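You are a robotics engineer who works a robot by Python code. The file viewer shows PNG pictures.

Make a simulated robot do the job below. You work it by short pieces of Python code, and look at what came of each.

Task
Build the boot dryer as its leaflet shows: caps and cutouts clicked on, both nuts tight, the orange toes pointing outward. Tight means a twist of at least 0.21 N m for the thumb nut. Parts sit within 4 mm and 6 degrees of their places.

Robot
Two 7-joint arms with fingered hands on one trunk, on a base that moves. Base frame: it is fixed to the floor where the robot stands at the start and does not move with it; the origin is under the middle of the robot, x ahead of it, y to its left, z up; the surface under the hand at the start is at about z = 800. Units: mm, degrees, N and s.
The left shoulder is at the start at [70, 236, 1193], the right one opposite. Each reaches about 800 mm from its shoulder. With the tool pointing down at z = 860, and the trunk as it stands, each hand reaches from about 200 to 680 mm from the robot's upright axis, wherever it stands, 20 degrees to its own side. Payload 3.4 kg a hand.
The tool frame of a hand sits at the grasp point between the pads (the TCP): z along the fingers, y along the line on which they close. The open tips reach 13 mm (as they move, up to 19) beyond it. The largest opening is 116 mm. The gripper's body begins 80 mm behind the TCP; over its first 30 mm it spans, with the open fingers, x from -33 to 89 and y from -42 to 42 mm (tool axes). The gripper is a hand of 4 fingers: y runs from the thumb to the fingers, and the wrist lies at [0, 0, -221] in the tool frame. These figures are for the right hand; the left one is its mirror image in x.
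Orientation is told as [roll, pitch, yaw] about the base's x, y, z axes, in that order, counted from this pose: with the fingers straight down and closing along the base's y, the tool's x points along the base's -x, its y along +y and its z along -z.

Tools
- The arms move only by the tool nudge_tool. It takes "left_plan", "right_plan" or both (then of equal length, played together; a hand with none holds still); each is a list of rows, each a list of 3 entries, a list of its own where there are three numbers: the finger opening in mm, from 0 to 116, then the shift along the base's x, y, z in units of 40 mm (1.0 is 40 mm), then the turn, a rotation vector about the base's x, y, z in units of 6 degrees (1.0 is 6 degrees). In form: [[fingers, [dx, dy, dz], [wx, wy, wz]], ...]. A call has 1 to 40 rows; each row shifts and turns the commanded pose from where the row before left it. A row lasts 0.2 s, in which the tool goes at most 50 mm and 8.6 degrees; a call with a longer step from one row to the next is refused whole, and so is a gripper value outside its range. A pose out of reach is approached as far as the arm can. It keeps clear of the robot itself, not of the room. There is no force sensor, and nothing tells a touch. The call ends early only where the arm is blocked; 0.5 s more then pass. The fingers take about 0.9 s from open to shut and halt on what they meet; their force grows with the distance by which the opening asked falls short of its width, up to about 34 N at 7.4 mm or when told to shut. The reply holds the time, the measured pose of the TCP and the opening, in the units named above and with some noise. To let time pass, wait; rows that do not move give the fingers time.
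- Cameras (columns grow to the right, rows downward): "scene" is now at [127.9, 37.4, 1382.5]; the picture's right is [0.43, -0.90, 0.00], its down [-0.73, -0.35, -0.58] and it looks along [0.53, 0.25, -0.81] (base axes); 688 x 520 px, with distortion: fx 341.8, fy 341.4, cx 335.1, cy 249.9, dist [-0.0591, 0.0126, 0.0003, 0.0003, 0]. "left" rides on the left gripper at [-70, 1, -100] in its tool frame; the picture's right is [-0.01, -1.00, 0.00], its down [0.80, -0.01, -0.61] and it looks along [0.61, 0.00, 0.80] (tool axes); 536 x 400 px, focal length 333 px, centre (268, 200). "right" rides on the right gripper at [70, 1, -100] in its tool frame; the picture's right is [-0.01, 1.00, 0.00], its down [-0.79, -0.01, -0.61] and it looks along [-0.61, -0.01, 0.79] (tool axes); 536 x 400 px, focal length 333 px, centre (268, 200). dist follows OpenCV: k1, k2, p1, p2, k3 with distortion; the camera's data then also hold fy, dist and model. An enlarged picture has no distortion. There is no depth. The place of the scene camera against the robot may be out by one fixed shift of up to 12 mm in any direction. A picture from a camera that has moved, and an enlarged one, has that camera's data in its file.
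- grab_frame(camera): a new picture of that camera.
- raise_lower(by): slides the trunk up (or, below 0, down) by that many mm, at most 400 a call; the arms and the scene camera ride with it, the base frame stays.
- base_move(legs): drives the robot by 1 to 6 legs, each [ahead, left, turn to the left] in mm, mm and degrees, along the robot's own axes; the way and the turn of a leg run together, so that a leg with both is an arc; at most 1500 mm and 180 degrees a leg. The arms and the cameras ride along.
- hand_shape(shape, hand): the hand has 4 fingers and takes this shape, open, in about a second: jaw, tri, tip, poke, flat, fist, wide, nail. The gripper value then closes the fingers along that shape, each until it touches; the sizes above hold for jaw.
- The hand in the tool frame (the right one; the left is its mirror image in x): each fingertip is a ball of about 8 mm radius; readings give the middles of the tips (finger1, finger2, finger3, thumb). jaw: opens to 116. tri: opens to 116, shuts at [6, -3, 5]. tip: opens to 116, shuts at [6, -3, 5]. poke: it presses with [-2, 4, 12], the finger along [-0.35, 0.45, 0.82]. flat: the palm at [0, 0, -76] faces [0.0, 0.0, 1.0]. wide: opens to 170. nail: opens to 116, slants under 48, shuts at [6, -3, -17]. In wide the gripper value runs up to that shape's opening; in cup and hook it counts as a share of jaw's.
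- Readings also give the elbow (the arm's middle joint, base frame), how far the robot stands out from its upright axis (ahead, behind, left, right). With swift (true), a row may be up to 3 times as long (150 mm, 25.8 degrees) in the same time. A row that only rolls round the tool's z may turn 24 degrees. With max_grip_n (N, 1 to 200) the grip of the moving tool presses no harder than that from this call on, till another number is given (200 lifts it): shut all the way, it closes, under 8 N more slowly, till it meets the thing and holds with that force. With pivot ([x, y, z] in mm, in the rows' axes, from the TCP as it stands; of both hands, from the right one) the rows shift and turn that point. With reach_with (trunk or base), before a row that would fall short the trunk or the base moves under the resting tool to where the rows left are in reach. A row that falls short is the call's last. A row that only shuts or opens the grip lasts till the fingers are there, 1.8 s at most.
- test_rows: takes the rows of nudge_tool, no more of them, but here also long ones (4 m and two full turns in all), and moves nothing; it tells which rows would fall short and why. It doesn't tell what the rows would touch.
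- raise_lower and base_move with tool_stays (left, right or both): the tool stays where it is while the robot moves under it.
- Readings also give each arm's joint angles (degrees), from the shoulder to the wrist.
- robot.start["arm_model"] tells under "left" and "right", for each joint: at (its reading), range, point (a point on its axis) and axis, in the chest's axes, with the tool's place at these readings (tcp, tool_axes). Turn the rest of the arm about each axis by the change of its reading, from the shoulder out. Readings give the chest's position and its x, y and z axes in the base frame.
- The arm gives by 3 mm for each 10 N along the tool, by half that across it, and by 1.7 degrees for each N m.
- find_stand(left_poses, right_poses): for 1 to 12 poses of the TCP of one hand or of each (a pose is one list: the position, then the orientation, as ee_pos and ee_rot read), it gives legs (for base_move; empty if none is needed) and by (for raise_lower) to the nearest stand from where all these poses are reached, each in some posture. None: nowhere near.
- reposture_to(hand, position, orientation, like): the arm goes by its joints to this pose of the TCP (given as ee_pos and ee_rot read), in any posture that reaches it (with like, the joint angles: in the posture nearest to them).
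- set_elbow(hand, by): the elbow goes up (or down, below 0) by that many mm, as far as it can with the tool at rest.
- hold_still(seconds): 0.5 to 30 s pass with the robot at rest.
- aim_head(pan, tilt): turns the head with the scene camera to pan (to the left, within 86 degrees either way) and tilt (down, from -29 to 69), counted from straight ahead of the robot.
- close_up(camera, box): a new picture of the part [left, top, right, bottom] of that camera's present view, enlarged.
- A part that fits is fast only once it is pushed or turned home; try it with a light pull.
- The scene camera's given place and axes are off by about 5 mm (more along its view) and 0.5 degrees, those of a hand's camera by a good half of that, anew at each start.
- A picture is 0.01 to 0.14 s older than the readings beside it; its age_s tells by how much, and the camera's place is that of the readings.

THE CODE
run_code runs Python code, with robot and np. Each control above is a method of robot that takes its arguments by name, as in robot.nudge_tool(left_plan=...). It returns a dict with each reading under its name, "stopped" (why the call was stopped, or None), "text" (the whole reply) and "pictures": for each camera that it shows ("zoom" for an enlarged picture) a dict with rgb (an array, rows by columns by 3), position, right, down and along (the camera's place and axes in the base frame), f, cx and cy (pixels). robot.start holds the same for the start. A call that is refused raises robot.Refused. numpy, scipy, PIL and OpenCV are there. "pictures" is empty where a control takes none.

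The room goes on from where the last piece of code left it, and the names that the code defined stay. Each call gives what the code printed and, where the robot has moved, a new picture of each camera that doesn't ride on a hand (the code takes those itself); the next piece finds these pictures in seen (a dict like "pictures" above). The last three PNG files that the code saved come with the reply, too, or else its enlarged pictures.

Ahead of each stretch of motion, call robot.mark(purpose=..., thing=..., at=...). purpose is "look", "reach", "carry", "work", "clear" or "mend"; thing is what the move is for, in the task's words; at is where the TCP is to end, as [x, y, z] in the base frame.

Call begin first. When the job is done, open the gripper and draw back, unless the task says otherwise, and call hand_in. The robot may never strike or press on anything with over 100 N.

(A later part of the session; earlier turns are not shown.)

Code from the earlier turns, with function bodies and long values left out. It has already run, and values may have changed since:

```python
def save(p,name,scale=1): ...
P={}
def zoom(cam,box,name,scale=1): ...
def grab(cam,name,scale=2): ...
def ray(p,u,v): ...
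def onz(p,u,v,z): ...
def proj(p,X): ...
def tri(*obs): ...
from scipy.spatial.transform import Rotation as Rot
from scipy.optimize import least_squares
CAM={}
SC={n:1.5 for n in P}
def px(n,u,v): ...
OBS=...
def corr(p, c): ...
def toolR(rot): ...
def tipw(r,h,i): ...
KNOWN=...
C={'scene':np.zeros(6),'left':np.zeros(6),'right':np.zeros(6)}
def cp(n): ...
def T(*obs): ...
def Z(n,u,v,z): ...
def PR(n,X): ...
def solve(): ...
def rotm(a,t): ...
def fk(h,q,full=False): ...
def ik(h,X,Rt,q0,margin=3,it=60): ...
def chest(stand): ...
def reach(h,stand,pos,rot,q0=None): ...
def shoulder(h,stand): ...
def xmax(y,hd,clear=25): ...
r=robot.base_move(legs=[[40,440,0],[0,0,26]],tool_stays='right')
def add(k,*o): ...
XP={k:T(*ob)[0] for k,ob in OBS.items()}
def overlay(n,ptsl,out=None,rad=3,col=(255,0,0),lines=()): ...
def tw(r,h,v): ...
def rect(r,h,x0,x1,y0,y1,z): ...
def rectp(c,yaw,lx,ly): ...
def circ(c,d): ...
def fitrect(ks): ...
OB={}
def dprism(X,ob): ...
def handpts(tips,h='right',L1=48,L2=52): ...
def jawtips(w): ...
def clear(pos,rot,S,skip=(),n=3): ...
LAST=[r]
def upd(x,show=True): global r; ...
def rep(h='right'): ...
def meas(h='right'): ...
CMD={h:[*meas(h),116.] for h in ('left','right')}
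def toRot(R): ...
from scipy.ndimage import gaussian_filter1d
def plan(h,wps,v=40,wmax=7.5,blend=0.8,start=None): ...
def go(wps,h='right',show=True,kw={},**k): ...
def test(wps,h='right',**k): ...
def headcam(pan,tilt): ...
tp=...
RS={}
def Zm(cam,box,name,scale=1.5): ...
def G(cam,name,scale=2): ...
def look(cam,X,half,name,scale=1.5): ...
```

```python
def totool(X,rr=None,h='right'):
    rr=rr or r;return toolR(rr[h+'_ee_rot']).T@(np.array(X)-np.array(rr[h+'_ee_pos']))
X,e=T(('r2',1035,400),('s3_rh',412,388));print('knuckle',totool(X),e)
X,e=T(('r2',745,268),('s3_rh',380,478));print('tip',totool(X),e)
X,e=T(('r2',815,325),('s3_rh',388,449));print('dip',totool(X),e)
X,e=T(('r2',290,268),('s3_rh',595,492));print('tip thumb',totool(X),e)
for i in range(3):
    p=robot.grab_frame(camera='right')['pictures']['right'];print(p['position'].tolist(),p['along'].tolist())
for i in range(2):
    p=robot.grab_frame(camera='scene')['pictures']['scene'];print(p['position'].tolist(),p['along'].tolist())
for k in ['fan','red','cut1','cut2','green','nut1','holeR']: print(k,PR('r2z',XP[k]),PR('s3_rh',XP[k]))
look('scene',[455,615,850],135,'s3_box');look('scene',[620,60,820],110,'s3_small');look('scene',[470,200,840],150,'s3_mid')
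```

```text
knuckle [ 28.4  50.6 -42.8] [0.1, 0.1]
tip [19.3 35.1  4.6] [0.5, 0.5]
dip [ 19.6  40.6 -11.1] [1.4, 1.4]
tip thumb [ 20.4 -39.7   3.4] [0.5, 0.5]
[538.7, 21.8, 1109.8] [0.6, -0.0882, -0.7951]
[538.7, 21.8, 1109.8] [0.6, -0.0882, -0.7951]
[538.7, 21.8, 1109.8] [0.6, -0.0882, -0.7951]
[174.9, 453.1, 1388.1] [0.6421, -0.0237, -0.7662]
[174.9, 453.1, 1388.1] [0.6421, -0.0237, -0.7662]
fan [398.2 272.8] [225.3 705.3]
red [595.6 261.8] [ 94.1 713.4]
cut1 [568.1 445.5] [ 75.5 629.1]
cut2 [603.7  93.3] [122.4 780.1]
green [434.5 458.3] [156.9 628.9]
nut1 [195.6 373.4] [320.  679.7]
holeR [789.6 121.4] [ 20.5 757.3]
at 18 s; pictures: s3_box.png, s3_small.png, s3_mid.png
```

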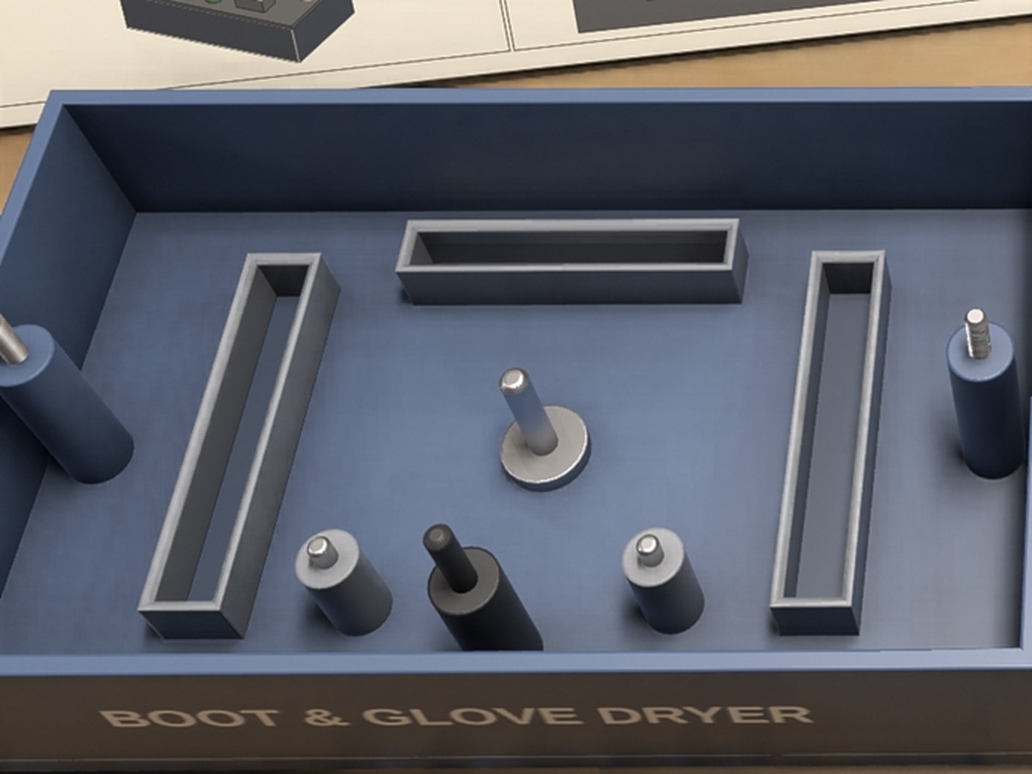

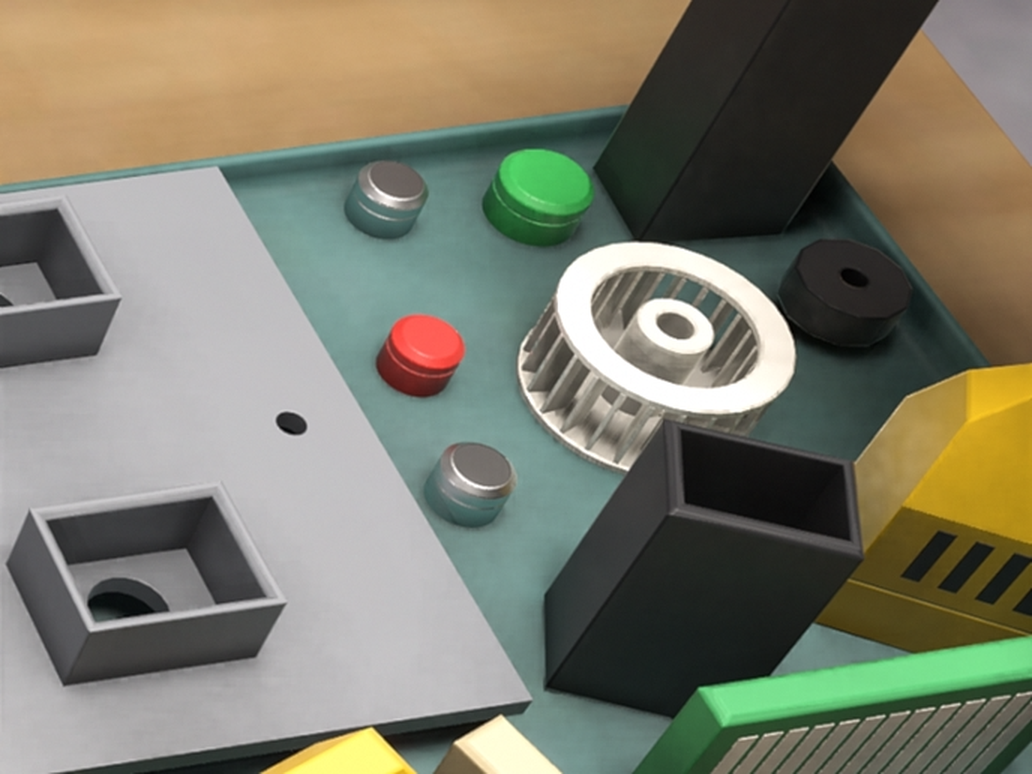

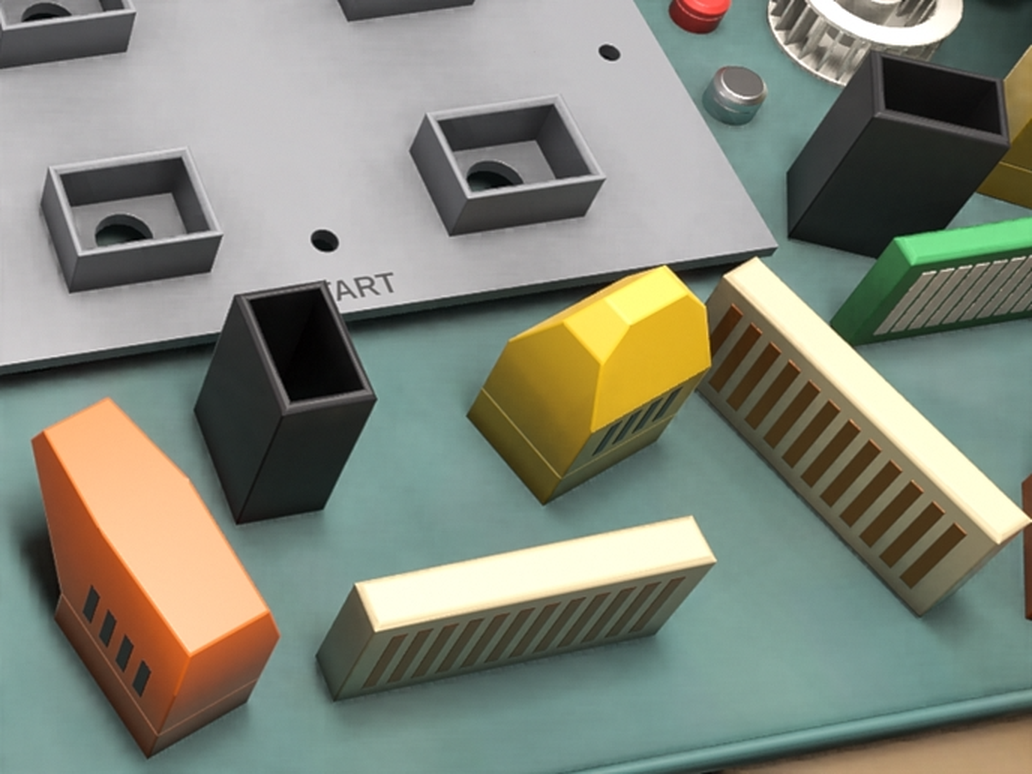

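```python
for k,(u,v) in {'fan':(398,266),'red':(594,256),'cut1':(567,439),'cut2':(603,89),'green':(434,454),'nut1':(194,368),'holeR':(789,115)}.items(): add(k,('r2z',u,v))
for k,(u,v) in {'sBR_FL':(1065,99),'sBR_FR':(931,144),'sBR_BR':(926,219),'sBR_BL':(1051,184),'t2FL':(518,471),'t2BL':(535,529),'t2BR':(424,545),'t2FR':(398,488)}.items(): add(k,('r2',u,v))
for k,(u,v) in {'fan':(675,325),'red':(428,339),'cut1':(393,181),'cut2':(480,466),'green':(546,178),'nut1':(854,277),'holeR':(291,422),'lidFR':(533,701),'lidBR':(218,167),'sFR_FL':(90,627),'sFR_FR':(287,601),'sFR_BR':(220,483),'sFR_BL':(29,509),'sBR_FR':(121,298),'sBR_BR':(66,196),'sh1BL':(664,420),'sh1BR':(855,461),'sh1FR':(863,556),'sh1FL':(668,515),'fBL':(700,687)}.items(): add(k,('s3_small',u,v))
for k,(u,v) in {'holeS':(325,240),'sFL_FL':(79,256),'sFL_FR':(223,234),'sFL_BR':(189,148),'sFL_BL':(48,166),'sh2BL':(234,293),'sh2BR':(325,280),'sh2FR':(376,398),'sh2FL':(283,415),'h1BL':(356,584),'h1FL':(374,632),'h1BR':(694,516),'h1FR':(717,560),'h2BL':(725,273),'h2BR':(756,257),'h2FL':(1000,546),'sh2FL0':(237,523),'sh2FR0':(324,509),'y2FL0':(544,504),'o1FL0':(149,757)}.items(): add(k,('s3_mid',u,v))
for k,(u,v) in {'shaft':(514,378),'pinCL':(318,545),'pinCR':(647,543),'pinS':(438,536),'studR':(976,316),'slotL_FL':(138,609),'slotL_FR':(220,609),'slotL_BR':(321,253),'slotL_BL':(247,254),'slotR_FL':(770,605),'slotR_FR':(853,605),'slotR_BR':(885,250),'slotR_BL':(812,251),'slotF_FL':(396,271),'slotF_FR':(733,269),'slotF_BR':(740,218),'slotF_BL':(407,220),'boxBL':(51,91),'collar':(543,445),'postCR':(654,559),'postS':(464,582),'postR':(980,350)}.items(): add(k,('s3_box',u,v))
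HD={}
def key(n): return (CAM[n],)+tuple(np.round(P[n]['position'],1).tolist())
def heading(n):
    if n in RS: return RS[n]['robot x, y, heading'][2]
    return 0. if P[n]['position'][1]<100 else 4.6
PC={};SH=np.zeros(3)
def axes(p):
    A=np.array([p['right'],p['down'],p['along']],float).T;U,_,Vt=np.linalg.svd(A);return U@Vt
def cpose(n,C_,SH_,pc):
    p=P[n];A=axes(p);c=C_[CAM[n]]+pc
    o=np.array(p['position'],float)+A@c[:3]
    if CAM[n]=='scene': o=o+rotm([0,0,1],np.radians(heading(n)))@SH_
    return o,A@Rot.from_rotvec(np.radians(c[3:])).as_matrix()
def cp(n):
    o,B=cpose(n,C,SH,PC.get(key(n),np.zeros(6)));q=dict(P[n]);q['position']=o;q['right'],q['down'],q['along']=B.T;return q
def ncoord(n,u,v):
    p=dict(P[n]);p['right'],p['down'],p['along']=np.eye(3);o,d=ray(p,*px(n,u,v));return d
def solve(verbose=True):
    global SH
    L=[(i,o[0],ncoord(*o)) for i,(k,ob) in enumerate(OBS.items()) if len(ob)>1 for o in ob]
    Kn=[(k[0],ncoord(*k[:3]),k[3]) for k in KNOWN]
    rep_={}
    for n in [l[1] for l in L]+[k[0] for k in Kn]: rep_.setdefault(key(n),n)
    keys=list(rep_);ki={k:i for i,k in enumerate(keys)}
    pi=np.array([l[0] for l in L]);ci=np.array([ki[key(l[1])] for l in L]);dd=np.array([l[2] for l in L])
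    kci=np.array([ki[key(k[0])] for k in Kn]);kd=np.array([k[1] for k in Kn]);kX=np.array([k[2] for k in Kn])
    A0=np.array([axes(P[rep_[k]]) for k in keys]);o0=np.array([P[rep_[k]]['position'] for k in keys],float)
    cam=np.array([['scene','left','right'].index(k[0]) for k in keys]);Rh=np.array([rotm([0,0,1],np.radians(heading(rep_[k])))*(k[0]=='scene') for k in keys])
    sg=np.array([[.7,.7,.7,.1,.1,.1] if k[0]=='scene' else [.25,.25,.25,.07,.07,.07] for k in keys])
    npt=pi.max()+1;names=list(OBS)
    def pts_(x):
        c=x[:18].reshape(3,6)[cam]+x[21:].reshape(-1,6)
        o=o0+np.einsum('nij,nj->ni',A0,c[:,:3])+Rh@x[18:21];B=A0@Rot.from_rotvec(np.radians(c[:,3:])).as_matrix()
        d=np.einsum('nij,nj->ni',B[ci],dd);M=np.eye(3)-d[:,:,None]*d[:,None,:]
        dist=np.linalg.norm(XA[pi]-o[ci],axis=1);w=1/(0.12+dist*0.00045)
        A=np.zeros((npt,3,3))+1e-9*np.eye(3);b=np.zeros((npt,3));np.add.at(A,pi,M*w[:,None,None]**2);np.add.at(b,pi,np.einsum('nij,nj->ni',M,o[ci])*w[:,None]**2)
        X=np.linalg.solve(A,b[...,None])[...,0]
        e=np.einsum('nij,nj->ni',M,X[pi]-o[ci])*w[:,None]
        d2=np.einsum('nij,nj->ni',B[kci],kd);v=kX-o[kci];e2=(v-d2*(v*d2).sum(1)[:,None])/2
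        return X,e,e2
    XA=np.array([T(*ob)[0] if len(ob)>1 else np.zeros(3) for ob in OBS.values()])
    def res(x):
        X,e,e2=pts_(x);ex=[]
        for grp in LEVEL:
            z=np.array([X[names.index(k),2] for k in grp]);ex.append((z-z.mean())/0.4)
        return np.concatenate([x[:3]/4,x[3:6]/0.4,x[6:9]/2.2,x[9:12]/0.25,x[12:15]/2.2,x[15:18]/0.25,x[18:21]/6,(x[21:].reshape(-1,6)/sg).ravel(),e.ravel(),e2.ravel()]+ex)
    x0=np.concatenate([C['scene'],C['left'],C['right'],SH]+[PC.get(k,np.zeros(6)) for k in keys])
    s=least_squares(res,x0,loss='soft_l1',f_scale=1.5,max_nfev=40);x=s.x
    C['scene'],C['left'],C['right'],SH=x[:6],x[6:12],x[12:18],x[18:21]
    for k,i in ki.items(): PC[k]=x[21+6*i:27+6*i]
    X,e,e2=pts_(x)
    for i,k in enumerate(names):
        if len(OBS[k])>1: XP[k]=X[i]
    if verbose:
        print({k:np.round(v,2).tolist() for k,v in C.items()},SH,round(s.cost,1))
        en=np.linalg.norm(e,axis=1)
        print('outliers',[(names[pi[j]],L[j][1],round(en[j],1)) for j in np.argsort(-en)[:8] if en[j]>2.5])
LEVEL=[[k for k in OBS if k.startswith('slot')],['postL','postR','boxFL','boxFR','boxBL'],['holeL','holeR','holeS','lidFR','lidFL','lidBL','lidBR']]
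solve()
for k,v in PC.items(): print(k,np.round(v,2).tolist())
for k in ['fan','red','cut1','cut2','green','nut1','shaft','collar','pinCL','pinCR','pinS','studL','studR','postL','postR','tabBR','sh2FL0','t1c0']: print(k,XP[k])
```

```text
{'scene': [5.41, 4.44, -4.77, -0.24, 0.15, -0.21], 'left': [-0.05, 0.79, 3.23, -0.07, -0.18, -0.08], 'right': [1.61, -2.1, 2.74, 0.08, 0.19, -0.15]} [-1.7 -3.6  1.3] 150.4
outliers [('sBR_FR', 'r2', np.float64(4.9)), ('sBR_FR', 's3_small', np.float64(4.2)), ('t2BR', 'r0', np.float64(3.0)), ('sBR_BL', 's_lid', np.float64(2.8)), ('t2FL', 'r0', np.float64(2.6)), ('sBR_FL', 'r_b', np.float64(2.6)), ('sBR_FR', 's2_tray2', np.float64(2.5))]
('scene', 127.9, 37.4, 1382.5) [-0.21, 0.15, 0.2, 0.02, -0.0, 0.01]
('right', 405.6, -8.8, 1239.6) [0.02, -0.18, 0.05, 0.05, -0.01, -0.04]
('scene', 163.5, 480.2, 1384.0) [0.45, -0.04, -0.06, 0.02, -0.05, 0.02]
('scene', 174.9, 453.1, 1388.1) [-0.09, -0.01, -0.26, -0.05, 0.06, -0.04]
('right', 538.7, 21.8, 1109.8) [-0.0, 0.15, -0.02, -0.04, 0.03, 0.03]
('left', 490.7, 408.3, 1183.4) [-0.0, 0.01, 0.03, -0.01, -0.01, -0.01]
fan [629.   19.4 833.1]
red [638.7  72.3 817.8]
cut1 [692.6  63.6 818.5]
cut2 [597.1  74.4 819.6]
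green [691.4  23.3 818.9]
nut1 [653.2 -41.7 821.7]
shaft [454.5 615.  856.4]
collar [453.6 614.9 819.3]
pinCL [410.4 658.3 852.9]
pinCR [408.4 574.4 852.5]
pinS [396.6 616.5 886.9]
studL [458.  741.  888.2]
studR [451.  489.  888.8]
postL [457.6 740.7 871.2]
postR [450.8 489.  871. ]
tabBR [953.4 -97.4 800.9]
sh2FL0 [443.9 278.6 808.7]
t1c0 [455.  -47.9 808. ]
at 18 s; pictures: none, as the robot has not moved
```

```python
def handpts(tips,h='right',L1=43,L2=50):
    S=[];m=1 if h=='right' else -1
    for i,t in enumerate(tips):
        t=np.array(t,float);sy=1 if i<2 else -1
        b=np.array([m*[19,-19,-19,19][i],30*sy,-80.])
        d=np.linalg.norm(t-b);e=(t-b)/d;n=np.array([0,sy,0.]);n-=e*(n@e);n/=np.linalg.norm(n)
        a=(L1*L1-L2*L2+d*d)/(2*d);k=b+a*e+n*np.sqrt(max(0,L1*L1-a*a))
        for s in np.linspace(0,1,7): S.append([*(b+(k-b)*s),10]);S.append([*(k+(t-k)*s),9.5-1.5*s])
    for z in (-88,-105,-122):
        for x in (-23,0,23):
            for y in (-32,-16,0,16,32): S.append([x,y,z,10])
        S.append([m*50,0,max(z,-105)-10,12]);S.append([m*74,0,max(z,-105)-10,17]);S.append([-m*38,0,z,10])
    for z in (-165,-190,-215): S.append([0,0,z,38])
    return np.array(S)
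for k,d in (('fan',56),('red',18),('cut1',18),('cut2',18),('green',24),('nut1',28)): OB[k]=(circ(XP[k],d),807,XP[k][2])
print(clear([629,19.4,832],[0,0,-7],handpts(jawtips(58)),skip=('fan','floor')))
CMD['right']=[*meas(),60.];CMD['left']=[*meas('left'),116.]
robot.mark(purpose='reach',thing='fan wheel',at=[629,19.4,832])
go([([626,19.4,975],[0,0,-7],58),([629,19.4,870],None,58)],v=30)
look('right',[629,19,825],75,'r3z');look('scene',[629,19,870],120,'s4')
print(Z('r3z',400,300,833),PR('r3z',XP['fan']))
```

```text
[(3.5, 'nut1'), (7.4, 'y1'), (8.4, 'cut2')]
t 20.3 right [628.2, 17.4, 871.1] [-0.2, 0.0, -7.2] w 58.1 q [100.6, 91.8, -118.7, 74.7, 94.5, -72.4, -75.6] stopped None ["right joints allow a turn about the tool's z of: [240.0, -90.0]"]
  err [-0.8 -2.   1.1] rows 9
[625.1  18.9 833. ] [405.7 319.8]
at 20 s; pictures: scene, r3z.png, s4.png
```

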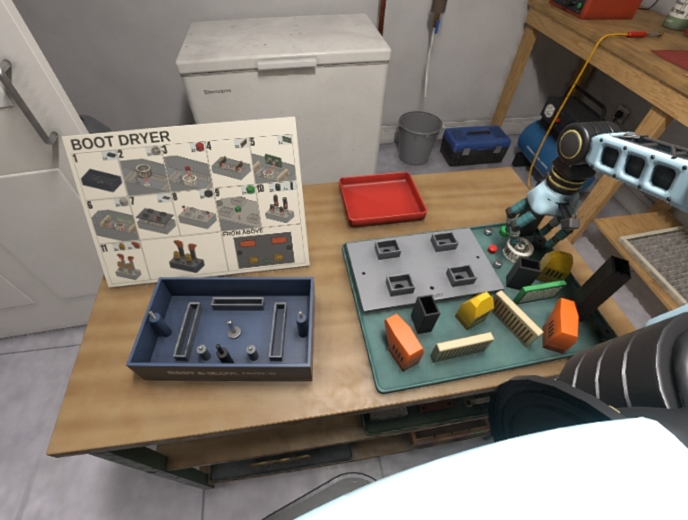

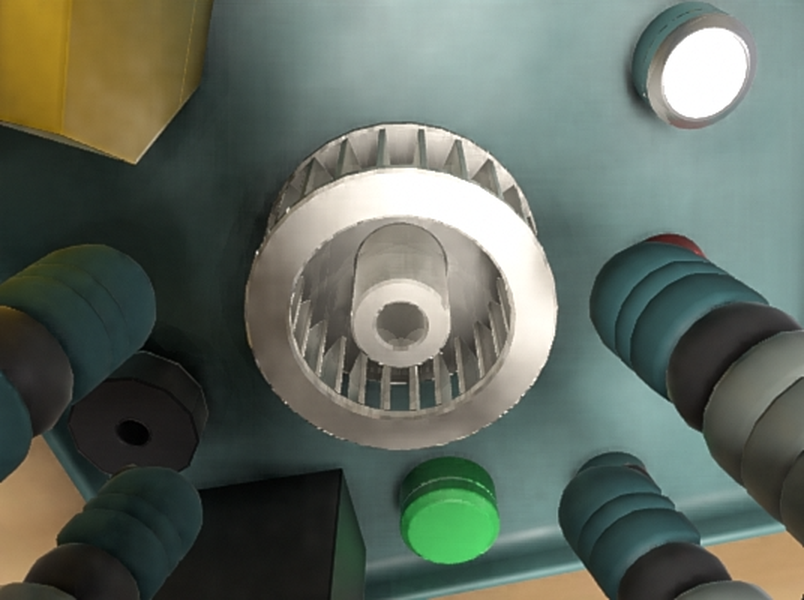

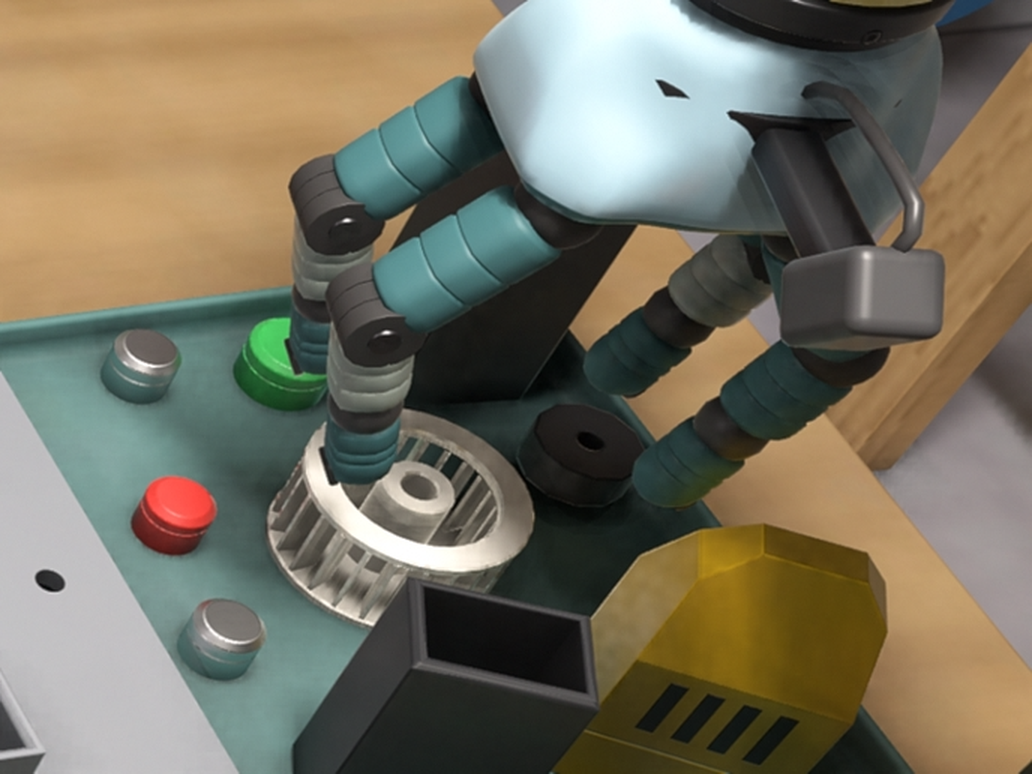

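```python
add('fan',('r3z',401,322),('s4',419,486));add('cut2',('r3z',704,72),('s4',232,625));add('green',('r3z',450,526));add('nut1',('r3z',133,432),('s4',590,439))
solve(False);print(XP['fan'])
def sync(h='right'):
    p,R=meas(h);CMD[h]=[p,R,CMD[h][2]]
def grip(w,n=None,h='right',extra=0):
    kw={} if n is None else {'max_grip_n':n}
    upd(robot.nudge_tool(**{h+'_plan':[[w,[0,0,0],[0,0,0]]]*(1+extra)},**kw),False);CMD[h][2]=w;rep(h);print('  tips',r[h+'_fingertips'])
sync()
go([([XP['fan'][0],XP['fan'][1],831.5],[0,0,-7],58)],v=16)
look('right',[629,19,825],75,'r4z')
print(totool(XP['fan']))
```

```text
[628.6  19.2 833.7]
t 21.9 right [631.2, 21.5, 831.1] [0.4, 0.1, -6.8] w 58.1 q [94.8, 87.4, -122.2, 70.7, 100.4, -64.2, -77.6] stopped None ["right joints allow a turn about the tool's z of: [250.0, -90.0]"]
  err [ 2.6  2.3 -0.4] rows 6
[ 2.3 -2.6 -2.6]
at 22 s; pictures: scene, r4z.png
```

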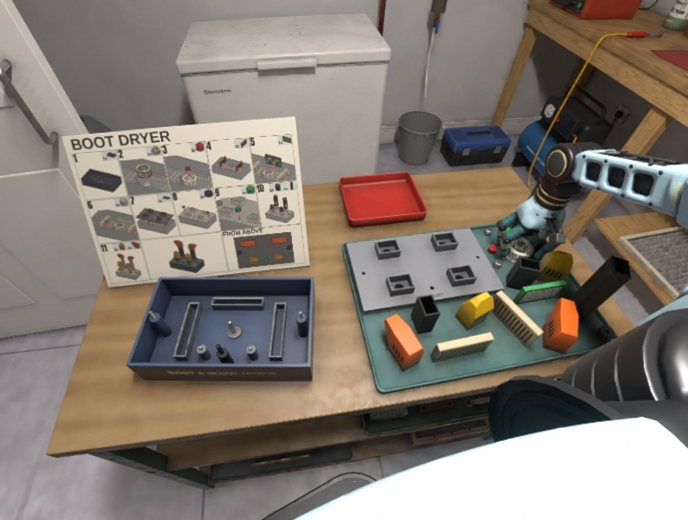

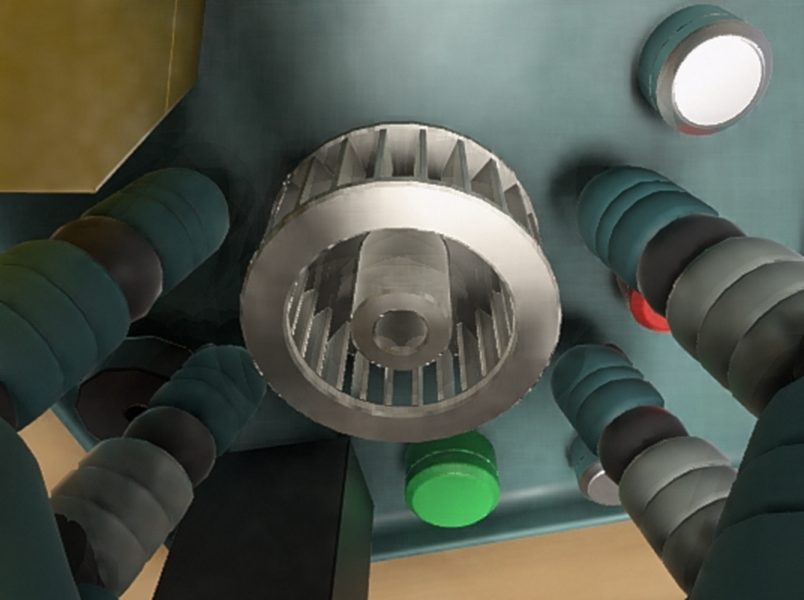

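```python
def camtool(h='right'):
    p=robot.grab_frame(camera=h)['pictures'][h];return p
p=camtool();print(p['position'],tw(r,'right',[70,1,-100]),PR('r4z',XP['fan']))
sync()
go([([XP['fan'][0]+0.3,XP['fan'][1]+0.3,831.3],[0,0,-7],52)],v=16,blend=0.4)
p=camtool();print(p['position'],tw(r,'right',[70,1,-100]))
```

```text
[561.7  28.6 931.1] [561.9  30.1 931.2] [401.8 325.7]
t 22.9 right [627.6, 18.2, 829.9] [-0.1, 0.1, -6.7] w 52.0 q [94.9, 87.9, -122.1, 71.4, 99.4, -64.4, -77.1] stopped None ["right joints allow a turn about the tool's z of: [250.0, -90.0]"]
  err [-1.3 -1.3 -1.4] rows 2
[560.   28.4 931.8] [558.4  27.5 930. ]
at 23 s; pictures: scene
```

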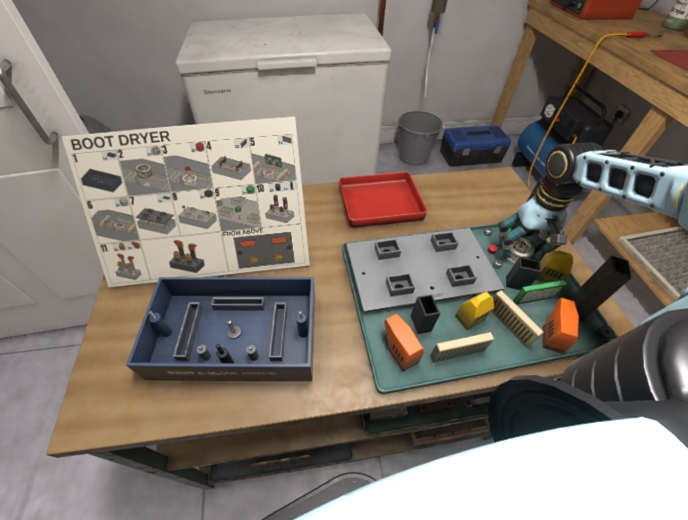

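```python
x=robot.grab_frame(camera='right');print(x.keys(),x['text']);p=x['pictures']['right'];print(p['position'],p['age_s'])
for n,rr in (('r0',robot.start),('r2',RS['r2']),('r3z',RS['r3z']),('r4z',RS['r4z'])):
    Rt=toolR(rr['right_ee_rot']);print(n,totool(P[n]['position'],rr),np.round(Rt.T@axes(P[n]),4).tolist())
Rt=toolR(r['right_ee_rot']);print(totool(p['position']),np.round(Rt.T@axes(p),4).tolist())
print(robot.test_rows(right_plan=[[52,[0,0,0],[0,0,0]]]))
```

```text
dict_keys(['stopped', 'text', 'taken', 'pictures']) taken
[560.   28.4 931.8] 0.03
r0 [  69.8    0.1 -100.1] [[-0.0097, -0.7938, -0.6081], [1.0, -0.0082, -0.0053], [-0.0008, -0.6081, 0.7939]]
r2 [  68.7   -1.5 -100.2] [[-0.0093, -0.7961, -0.605], [1.0, -0.0085, -0.0043], [-0.0018, -0.605, 0.7962]]
r3z [ 68.6  -0.3 -99. ] [[-0.0119, -0.7958, -0.6054], [0.9999, -0.01, -0.0066], [-0.0008, -0.6055, 0.7959]]
r4z [ 70.   -0.5 -99.9] [[-0.0066, -0.7942, -0.6076], [1.0, -0.0039, -0.0057], [0.0022, -0.6077, 0.7942]]
[  68.5    2.1 -101.8] [[-0.0093, -0.7935, -0.6085], [1.0, -0.0068, -0.0065], [0.001, -0.6086, 0.7935]]
{'stopped': None, 'text': 'every row is in reach\nright fingertips at the last pose, as now bent (base frame): [[613.0, 54.0, 826.0], [651.0, 50.0, 826.0], [643.0, -18.0, 826.0], [605.0, -13.0, 826.0]]', 'every row is in reach': '', 'right fingertips at the last pose, as now bent (base frame)': [[613.0, 54.0, 826.0], [651.0, 50.0, 826.0], [643.0, -18.0, 826.0], [605.0, -13.0, 826.0]], 'pictures': {}}
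at 23 s; pictures: scene
```

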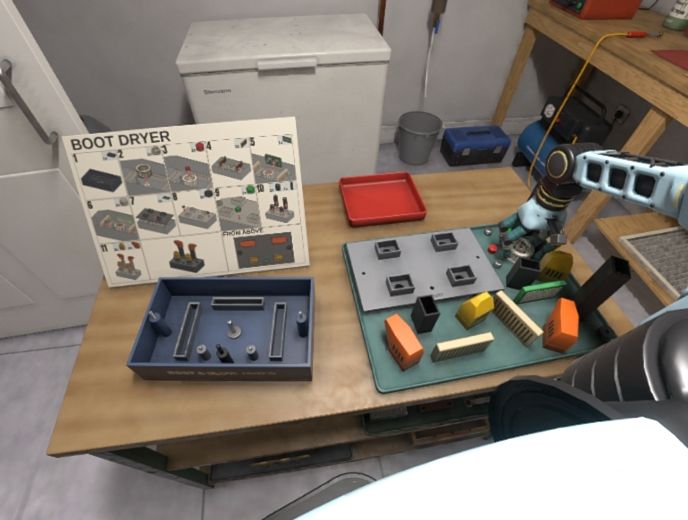

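```python
def ortho(A): U,_,Vt=np.linalg.svd(A);return U@Vt
CT={'right':(np.array([69.6,0.6,-100.2]),ortho(np.array([[-0.0094,-0.7946,-0.6071],[1,-0.0078,-0.0057],[-0.0005,-0.6071,0.7946]])))}
_R=toolR(robot.start['left_ee_rot']);CT['left']=(np.array([-69.6,0.6,-100.2]),ortho(_R.T@axes(P['l0'])))
def pose_of(p,h='right'):
    c,A=CT[h];R=axes(p)@A.T;return np.array(p['position'])-R@c,R
def meas(h='right'): return pose_of(robot.grab_frame(camera=h)['pictures'][h],h)
TP={}
_Zm=Zm;_G=G
def Zm(cam,box,name,scale=1.5):
    p=_Zm(cam,box,name,scale);TP[name]={h:meas(h) for h in ('right','left')};return p
def G(cam,name,scale=2):
    p=_G(cam,name,scale);TP[name]={h:meas(h) for h in ('right','left')};return p
def totool(X,n=None,h='right'):
    p,R=TP[n][h] if n else meas(h);return R.T@(np.array(X)-p)
def tow(v,n=None,h='right'):
    p,R=TP[n][h] if n else meas(h);return p+R@np.array(v,float)
RES=[]
def rep(h='right'):
    extra=[l for l in r['text'].split('\n') if l.split(':')[0] not in ('t','robot x, y, heading','stands out','chest position','chest axes','head pan, tilt','trunk travel left (down, up)') and not l.startswith(('left_','right_'))]
    p,R=meas(h);RES.append(R.T@(np.array(r[h+'_ee_pos'])-p))
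    print('t',r['t'],h,p,np.round(toRot(R),2).tolist(),'w',r[h+'_gripper_width'],'q',np.round(r[h+'_joint angles']).astype(int).tolist(),'stopped',r['stopped'],extra)
sync();rep()
grip(0,20)
look('right',[629,19,825],75,'r5z')
```

```text
t 22.9 right [629.   19.4 831.6] [-0.18, -0.0, -6.69] w 52.0 q [95, 88, -122, 71, 99, -64, -77] stopped None ["right joints allow a turn about the tool's z of: [250.0, -90.0]"]
t 24.2 right [629.1  19.4 831.5] [-0.18, 0.01, -6.67] w 35.7 q [95, 88, -122, 71, 99, -64, -77] stopped None ["right joints allow a turn about the tool's z of: [250.0, -90.0]"]
  tips [[19.2, 26.4, 3.5], [-19.2, 22.2, 3.4], [-19.8, -27.5, 4.1], [19.1, -20.7, 3.1]]
at 24 s; pictures: scene, r5z.png
```

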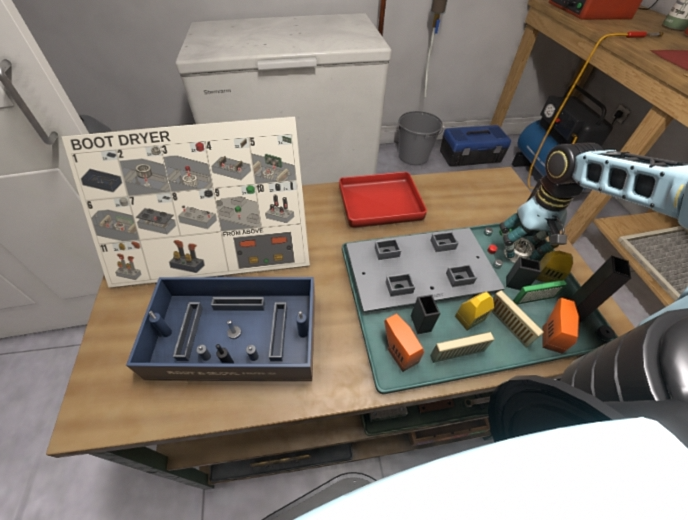

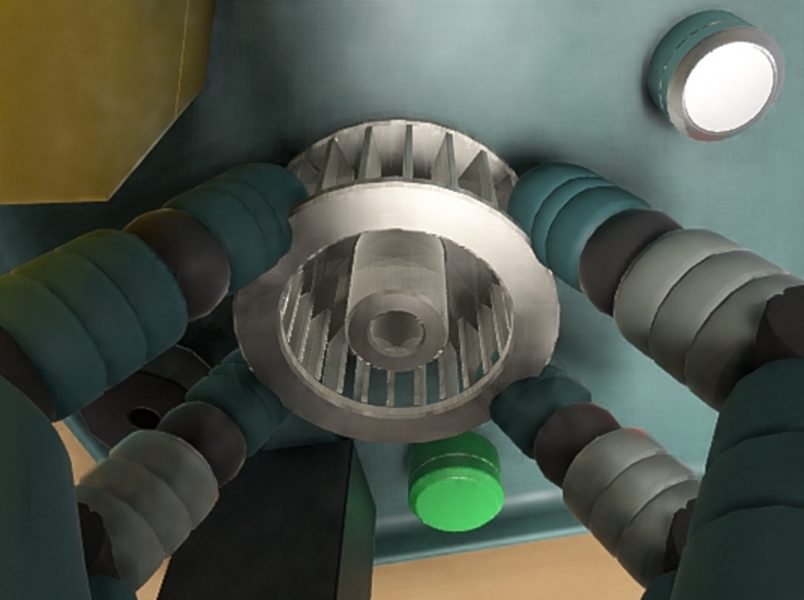

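```python
sync()
wp=[([629,19.4,900],None,None,22),([615,60,960],None,None),([480,520,960],[0,0,-2],None),([454.5,615,915],[0,0,-2],None,30)]
test(wp)
robot.mark(purpose='carry',thing='fan wheel',at=[454.5,615,844])
go(wp)
print(r['right_fingertips'])
look('right',tow([0,0,25]),60,'r6z');look('scene',tow([0,0,35]),60,'s6')
```

```text
24 every row is in reach
right fingertips at the last pose, as now bent (base frame): [[436.0, 641.0, 911.0], [474.0, 635.0, 911.0], [472.0, 586.0, 911.0], [434.0, 594.0, 912.0]]
t 30.7 right [453.9 612.8 915.3] [-0.06, -0.11, -2.47] w 34.2 q [94, 17, -105, 92, 93, -76, 12] stopped None ["right joints allow a turn about the tool's z of: [160.0, -180.0]"]
  err [-0.6 -2.2  0.3] rows 24
[[19.2, 26.4, 3.5], [-19.2, 22.2, 3.4], [-19.8, -27.5, 4.1], [19.3, -21.7, 3.2]]
at 31 s; pictures: scene, r6z.png, s6.png
```

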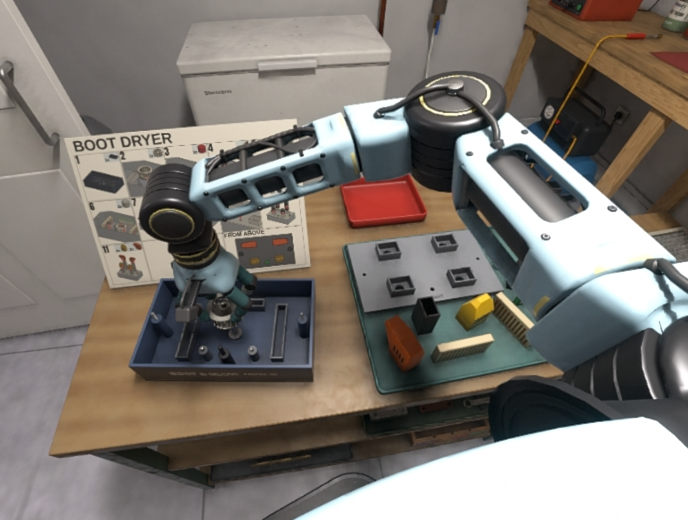

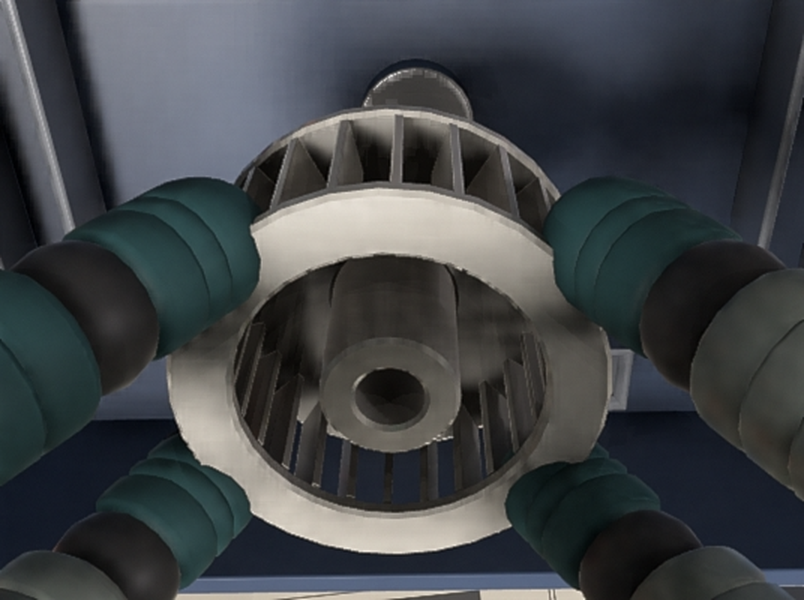

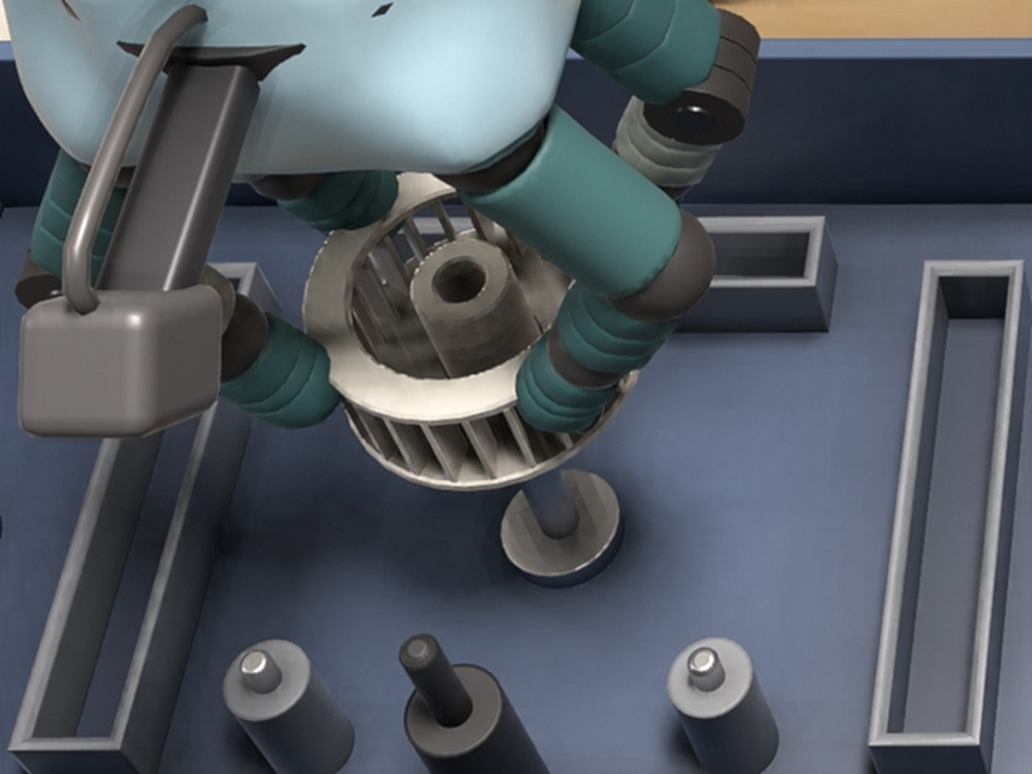

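```python
def PRv(n,X):
    q=cp(n);X=np.atleast_2d(X)-q['position'];A=np.array([q['right'],q['down'],q['along']]).T;c=X@A
    return (q['f']*c[:,:2]/c[:,2:]+[q['cx'],q['cy']]+0.5)*SC[n]-0.5
tt_=np.linspace(0,2*np.pi,361)
def circle3(R_,z): return np.column_stack([R_*np.cos(tt_),R_*np.sin(tt_),np.full(361,z)])
def sdist(uv,pts_):
    out=[]
    for q in pts_:
        a=uv[:-1];E=uv[1:]-a;t=np.clip(((q-a)*E).sum(1)/np.maximum((E*E).sum(1),1e-9),0,1);D=q-a-t[:,None]*E;i=np.argmin((D*D).sum(1))
        out.append(np.linalg.norm(D[i])*np.sign(E[i,0]*D[i,1]-E[i,1]*D[i,0]))
    return np.array(out)
def fitround(obs,X0,dims,sig=0.3,tilt=5,Rinit=np.eye(3)):
    """obs: (picture, radius key, z key, pixels); dims: name->(value,sigma)"""
    dk=list(dims)
    def val(k,x): return x[5+dk.index(k)] if isinstance(k,str) else k
    def res(x):
        R=Rot.from_rotvec(np.radians([x[3],x[4],0])).as_matrix()@Rinit;o=[]
        for n,rk,zk,pp in obs:
            s=1.5 if CAM[n]!='scene' else 3.
            if rk==0: o.append((PRv(n,x[:3]+R@[0,0,val(zk,x)])[0]-pp[0])/s)
            else: o.append(sdist(PRv(n,circle3(val(rk,x),val(zk,x))@R.T+x[:3]),np.array(pp,float))/s)
        o.append([(x[5+i]-dims[k][0])/dims[k][1] for i,k in enumerate(dk)]);o.append(x[3:5]/tilt)
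        return np.concatenate(o)
    s=least_squares(res,np.concatenate([X0,[0,0],[dims[k][0] for k in dk]]),loss='soft_l1');x=s.x
    sd=np.sqrt(np.diag(np.linalg.inv(s.jac.T@s.jac)))
    print('pos',np.round(x[:3],2).tolist(),'tilt',np.round(x[3:5],2).tolist(),{k:round(float(x[5+i]),2) for i,k in enumerate(dk)},'sd',np.round(sd[:5],2).tolist(),'rms',round(float(np.sqrt(np.mean(s.fun**2))),2))
    return x[:3],Rot.from_rotvec(np.radians([x[3],x[4],0])).as_matrix()@Rinit
obs=[('r6z','Ro',0,[(388,182),(166,375),(609,370),(385,553),(260,518),(505,522)]),('r6z','Ri',0,[(388,254),(231,385),(549,385),(388,517)]),
('r6z','Rh',0,[(390,337),(320,395),(460,395),(390,452)]),('r6z','Ro','zb',[(400,107),(300,132),(500,140),(250,170)]),
('s6','Ro',0,[(304,310),(440,422),(415,172),(329,235)]),('s6',0,0,[(459,279)]),('s6','Ro','zb',[(460,490),(380,463),(560,468),(637,380)])]
Xf,Rf=fitround(obs,tow([0,0,-2]),{'Ro':(28,.3),'Ri':(20,1),'Rh':(9,1),'zb':(-26,.5)})
print(totool(Xf),totool(Xf+Rf@[0,0,-26]))
overlay('r6z',[XP['shaft']],lines=[circle3(a,b)@Rf.T+Xf for a,b in ((28,0),(20,0),(28,-26),(9,0))]+[(circle3(12,0)+XP['collar'],(0,255,0))])
overlay('s6',[XP[k] for k in ('shaft','pinCL','pinCR','pinS','slotR_FL','slotL_FL','slotF_BR')],lines=[circle3(a,b)@Rf.T+Xf for a,b in ((28,0),(20,0),(28,-26),(9,0))]+[(circle3(12,0)+XP['collar'],(0,255,0))])
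G('right','r6')
```

```text
pos [452.94, 611.7, 916.38] tilt [-0.01, -0.74] {'Ro': 27.9, 'Ri': 20.15, 'Rh': 8.92, 'zb': -26.03} sd [0.44, 0.11, 0.6, 0.74, 0.48] rms 1.48
[ 0.9 -1.1 -1. ] [ 0.6 -1.1 25. ]
at 31 s; pictures: r6z.png, s6.png, r6.png
```

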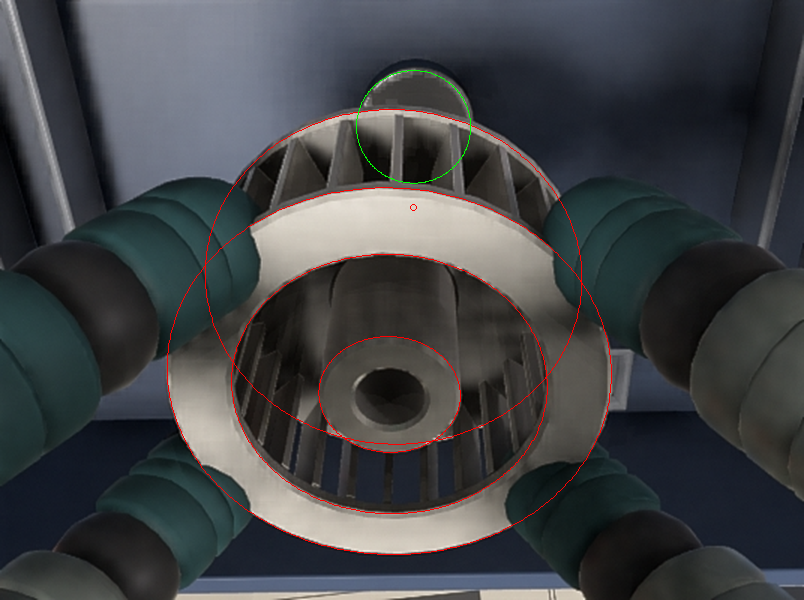

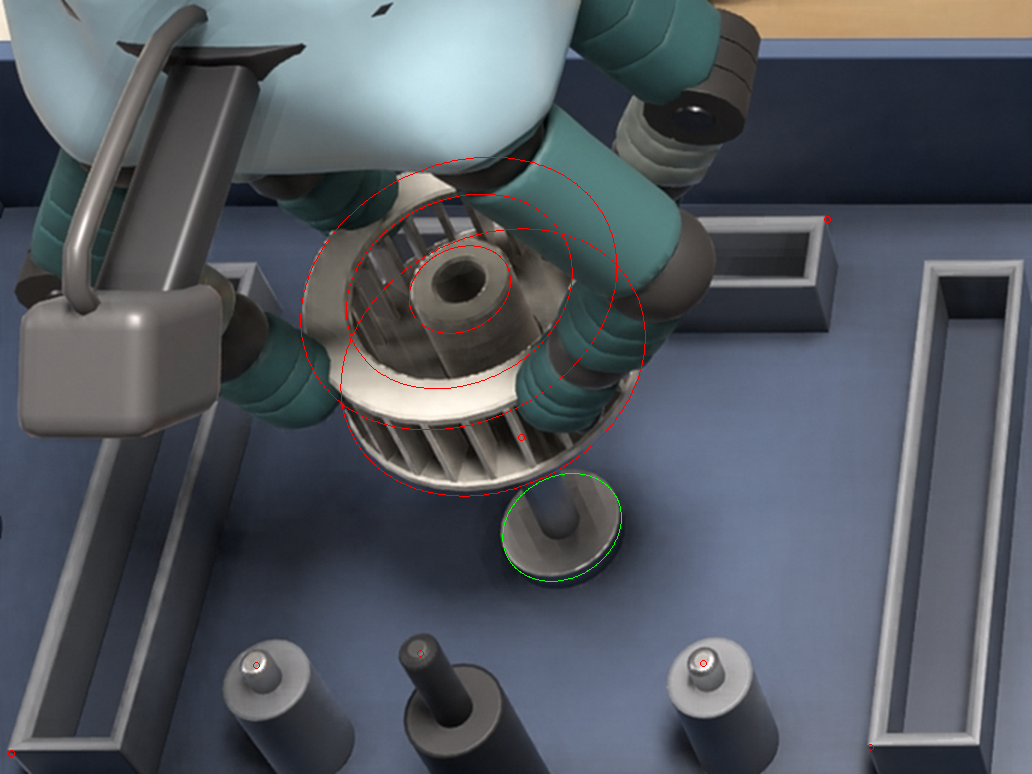

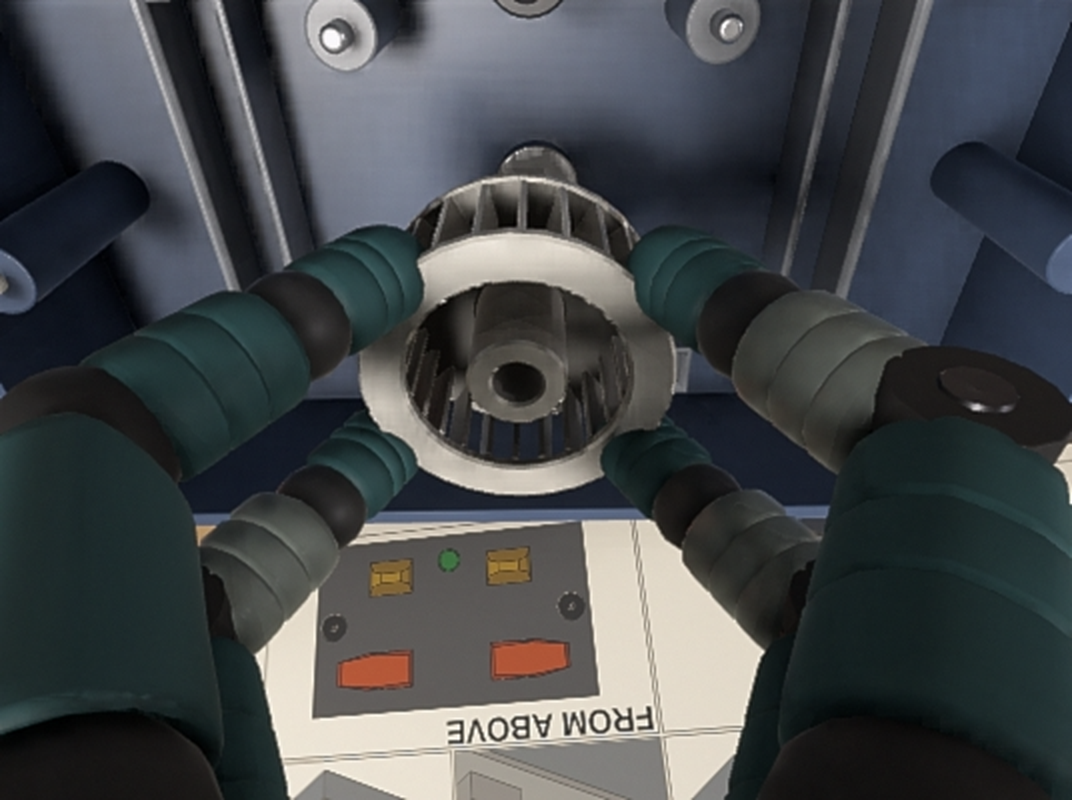

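```python
Zm('right',[110,0,430,110],'r6a')
for k,(u,v) in {'pinCL':(254,661),'pinCR':(702,661),'pinS':(418,650),'slotR_FL':(869,744),'slotR_FR':(981,743),'slotL_FL':(8,750),'slotL_FR':(125,750),'slotF_BR':(825,216),'slotF_FR':(818,287),'slotR_BR':(1023,261),'slotR_BL':(924,261),'collar':(561,523),'hub6':(459,279)}.items(): add(k,('s6',u,v))
add('hub6',('r6z',391,396));add('slotF_FL',('r6z',634,350));add('slotF_BL',('r6z',626,411));add('pinCR',('r6',332,39));add('pinCL',('r6',732,28));add('postCR',('r6',341,33))
add('fan',('r4z',401,327))
solve()
print(XP['hub6'],XP['shaft'],XP['collar'],XP['pinCL'],XP['pinCR'])
for k,v in PC.items(): print(k,np.round(v,2).tolist())
Xf,Rf=fitround(obs,tow([0,0,-2]),{'Ro':(28,.1),'Ri':(20,.3),'Rh':(9,1),'zb':(-26,.5)})
overlay('r6z',[XP['shaft']],lines=[circle3(a,b)@Rf.T+Xf for a,b in ((28,0),(20,0),(28,-26),(9,0))]+[(circle3(12,0)+XP['collar'],(0,255,0))])
overlay('s6',[XP[k] for k in ('shaft','pinCL','pinCR','pinS','slotR_FL','slotL_FL','slotF_BR')],lines=[circle3(a,b)@Rf.T+Xf for a,b in ((28,0),(20,0),(28,-26),(9,0))]+[(circle3(12,0)+XP['collar'],(0,255,0))])
```

```text
{'scene': [6.58, 4.75, -5.21, -0.2, 0.09, -0.25], 'left': [0.26, 1.47, 3.41, -0.08, -0.14, -0.16], 'right': [1.98, -2.23, 2.66, 0.1, 0.17, -0.25]} [-2.6 -3.3  1.3] 165.6
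outliers [('sBR_FR', 'r2', np.float64(4.8)), ('sBR_FR', 's3_small', np.float64(4.1)), ('t2BR', 'r0', np.float64(3.0)), ('sBR_BL', 's_lid', np.float64(2.9)), ('t2FL', 'r0', np.float64(2.6)), ('sBR_FL', 'r2', np.float64(2.5))]
[452.9 611.8 916.4] [453.6 614.7 856.7] [452.7 614.7 819.7] [409.  657.8 853.9] [407.1 573.8 853.2]
('scene', 127.9, 37.4, 1382.5) [-0.1, -0.05, 0.36, 0.01, 0.01, -0.01]
('right', 405.6, -8.8, 1239.6) [-0.16, -0.08, -0.09, 0.01, -0.03, -0.03]
('scene', 163.5, 480.2, 1384.0) [0.31, 0.11, -0.25, 0.02, -0.05, 0.01]
('scene', 174.9, 453.1, 1388.1) [-0.18, -0.11, -0.1, -0.04, 0.03, -0.04]
('right', 538.7, 21.8, 1109.8) [-0.13, 0.28, -0.06, -0.09, -0.0, 0.02]
('left', 490.7, 408.3, 1183.4) [0.0, 0.02, 0.03, -0.01, -0.01, -0.01]
('right', 560.1, 26.0, 970.1) [0.27, -0.06, -0.03, 0.02, 0.07, 0.01]
('scene', 175.1, 453.2, 1388.1) [0.02, -0.05, 0.01, 0.01, 0.01, 0.02]
('right', 561.7, 28.6, 931.1) [0.14, -0.13, 0.0, 0.02, 0.02, 0.0]
('scene', 175.1, 456.0, 1392.6) [0.09, 0.22, -0.13, -0.01, 0.01, 0.0]
('right', 384.2, 616.5, 1015.4) [-0.06, 0.01, 0.24, 0.03, -0.04, -0.02]
pos [453.45, 611.58, 915.59] tilt [0.03, -0.82] {'Ro': 27.99, 'Ri': 20.12, 'Rh': 8.92, 'zb': -26.3} sd [0.32, 0.11, 0.42, 0.78, 0.54] rms 1.26
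at 31 s; pictures: r6a.png, r6z.png, s6.png
```

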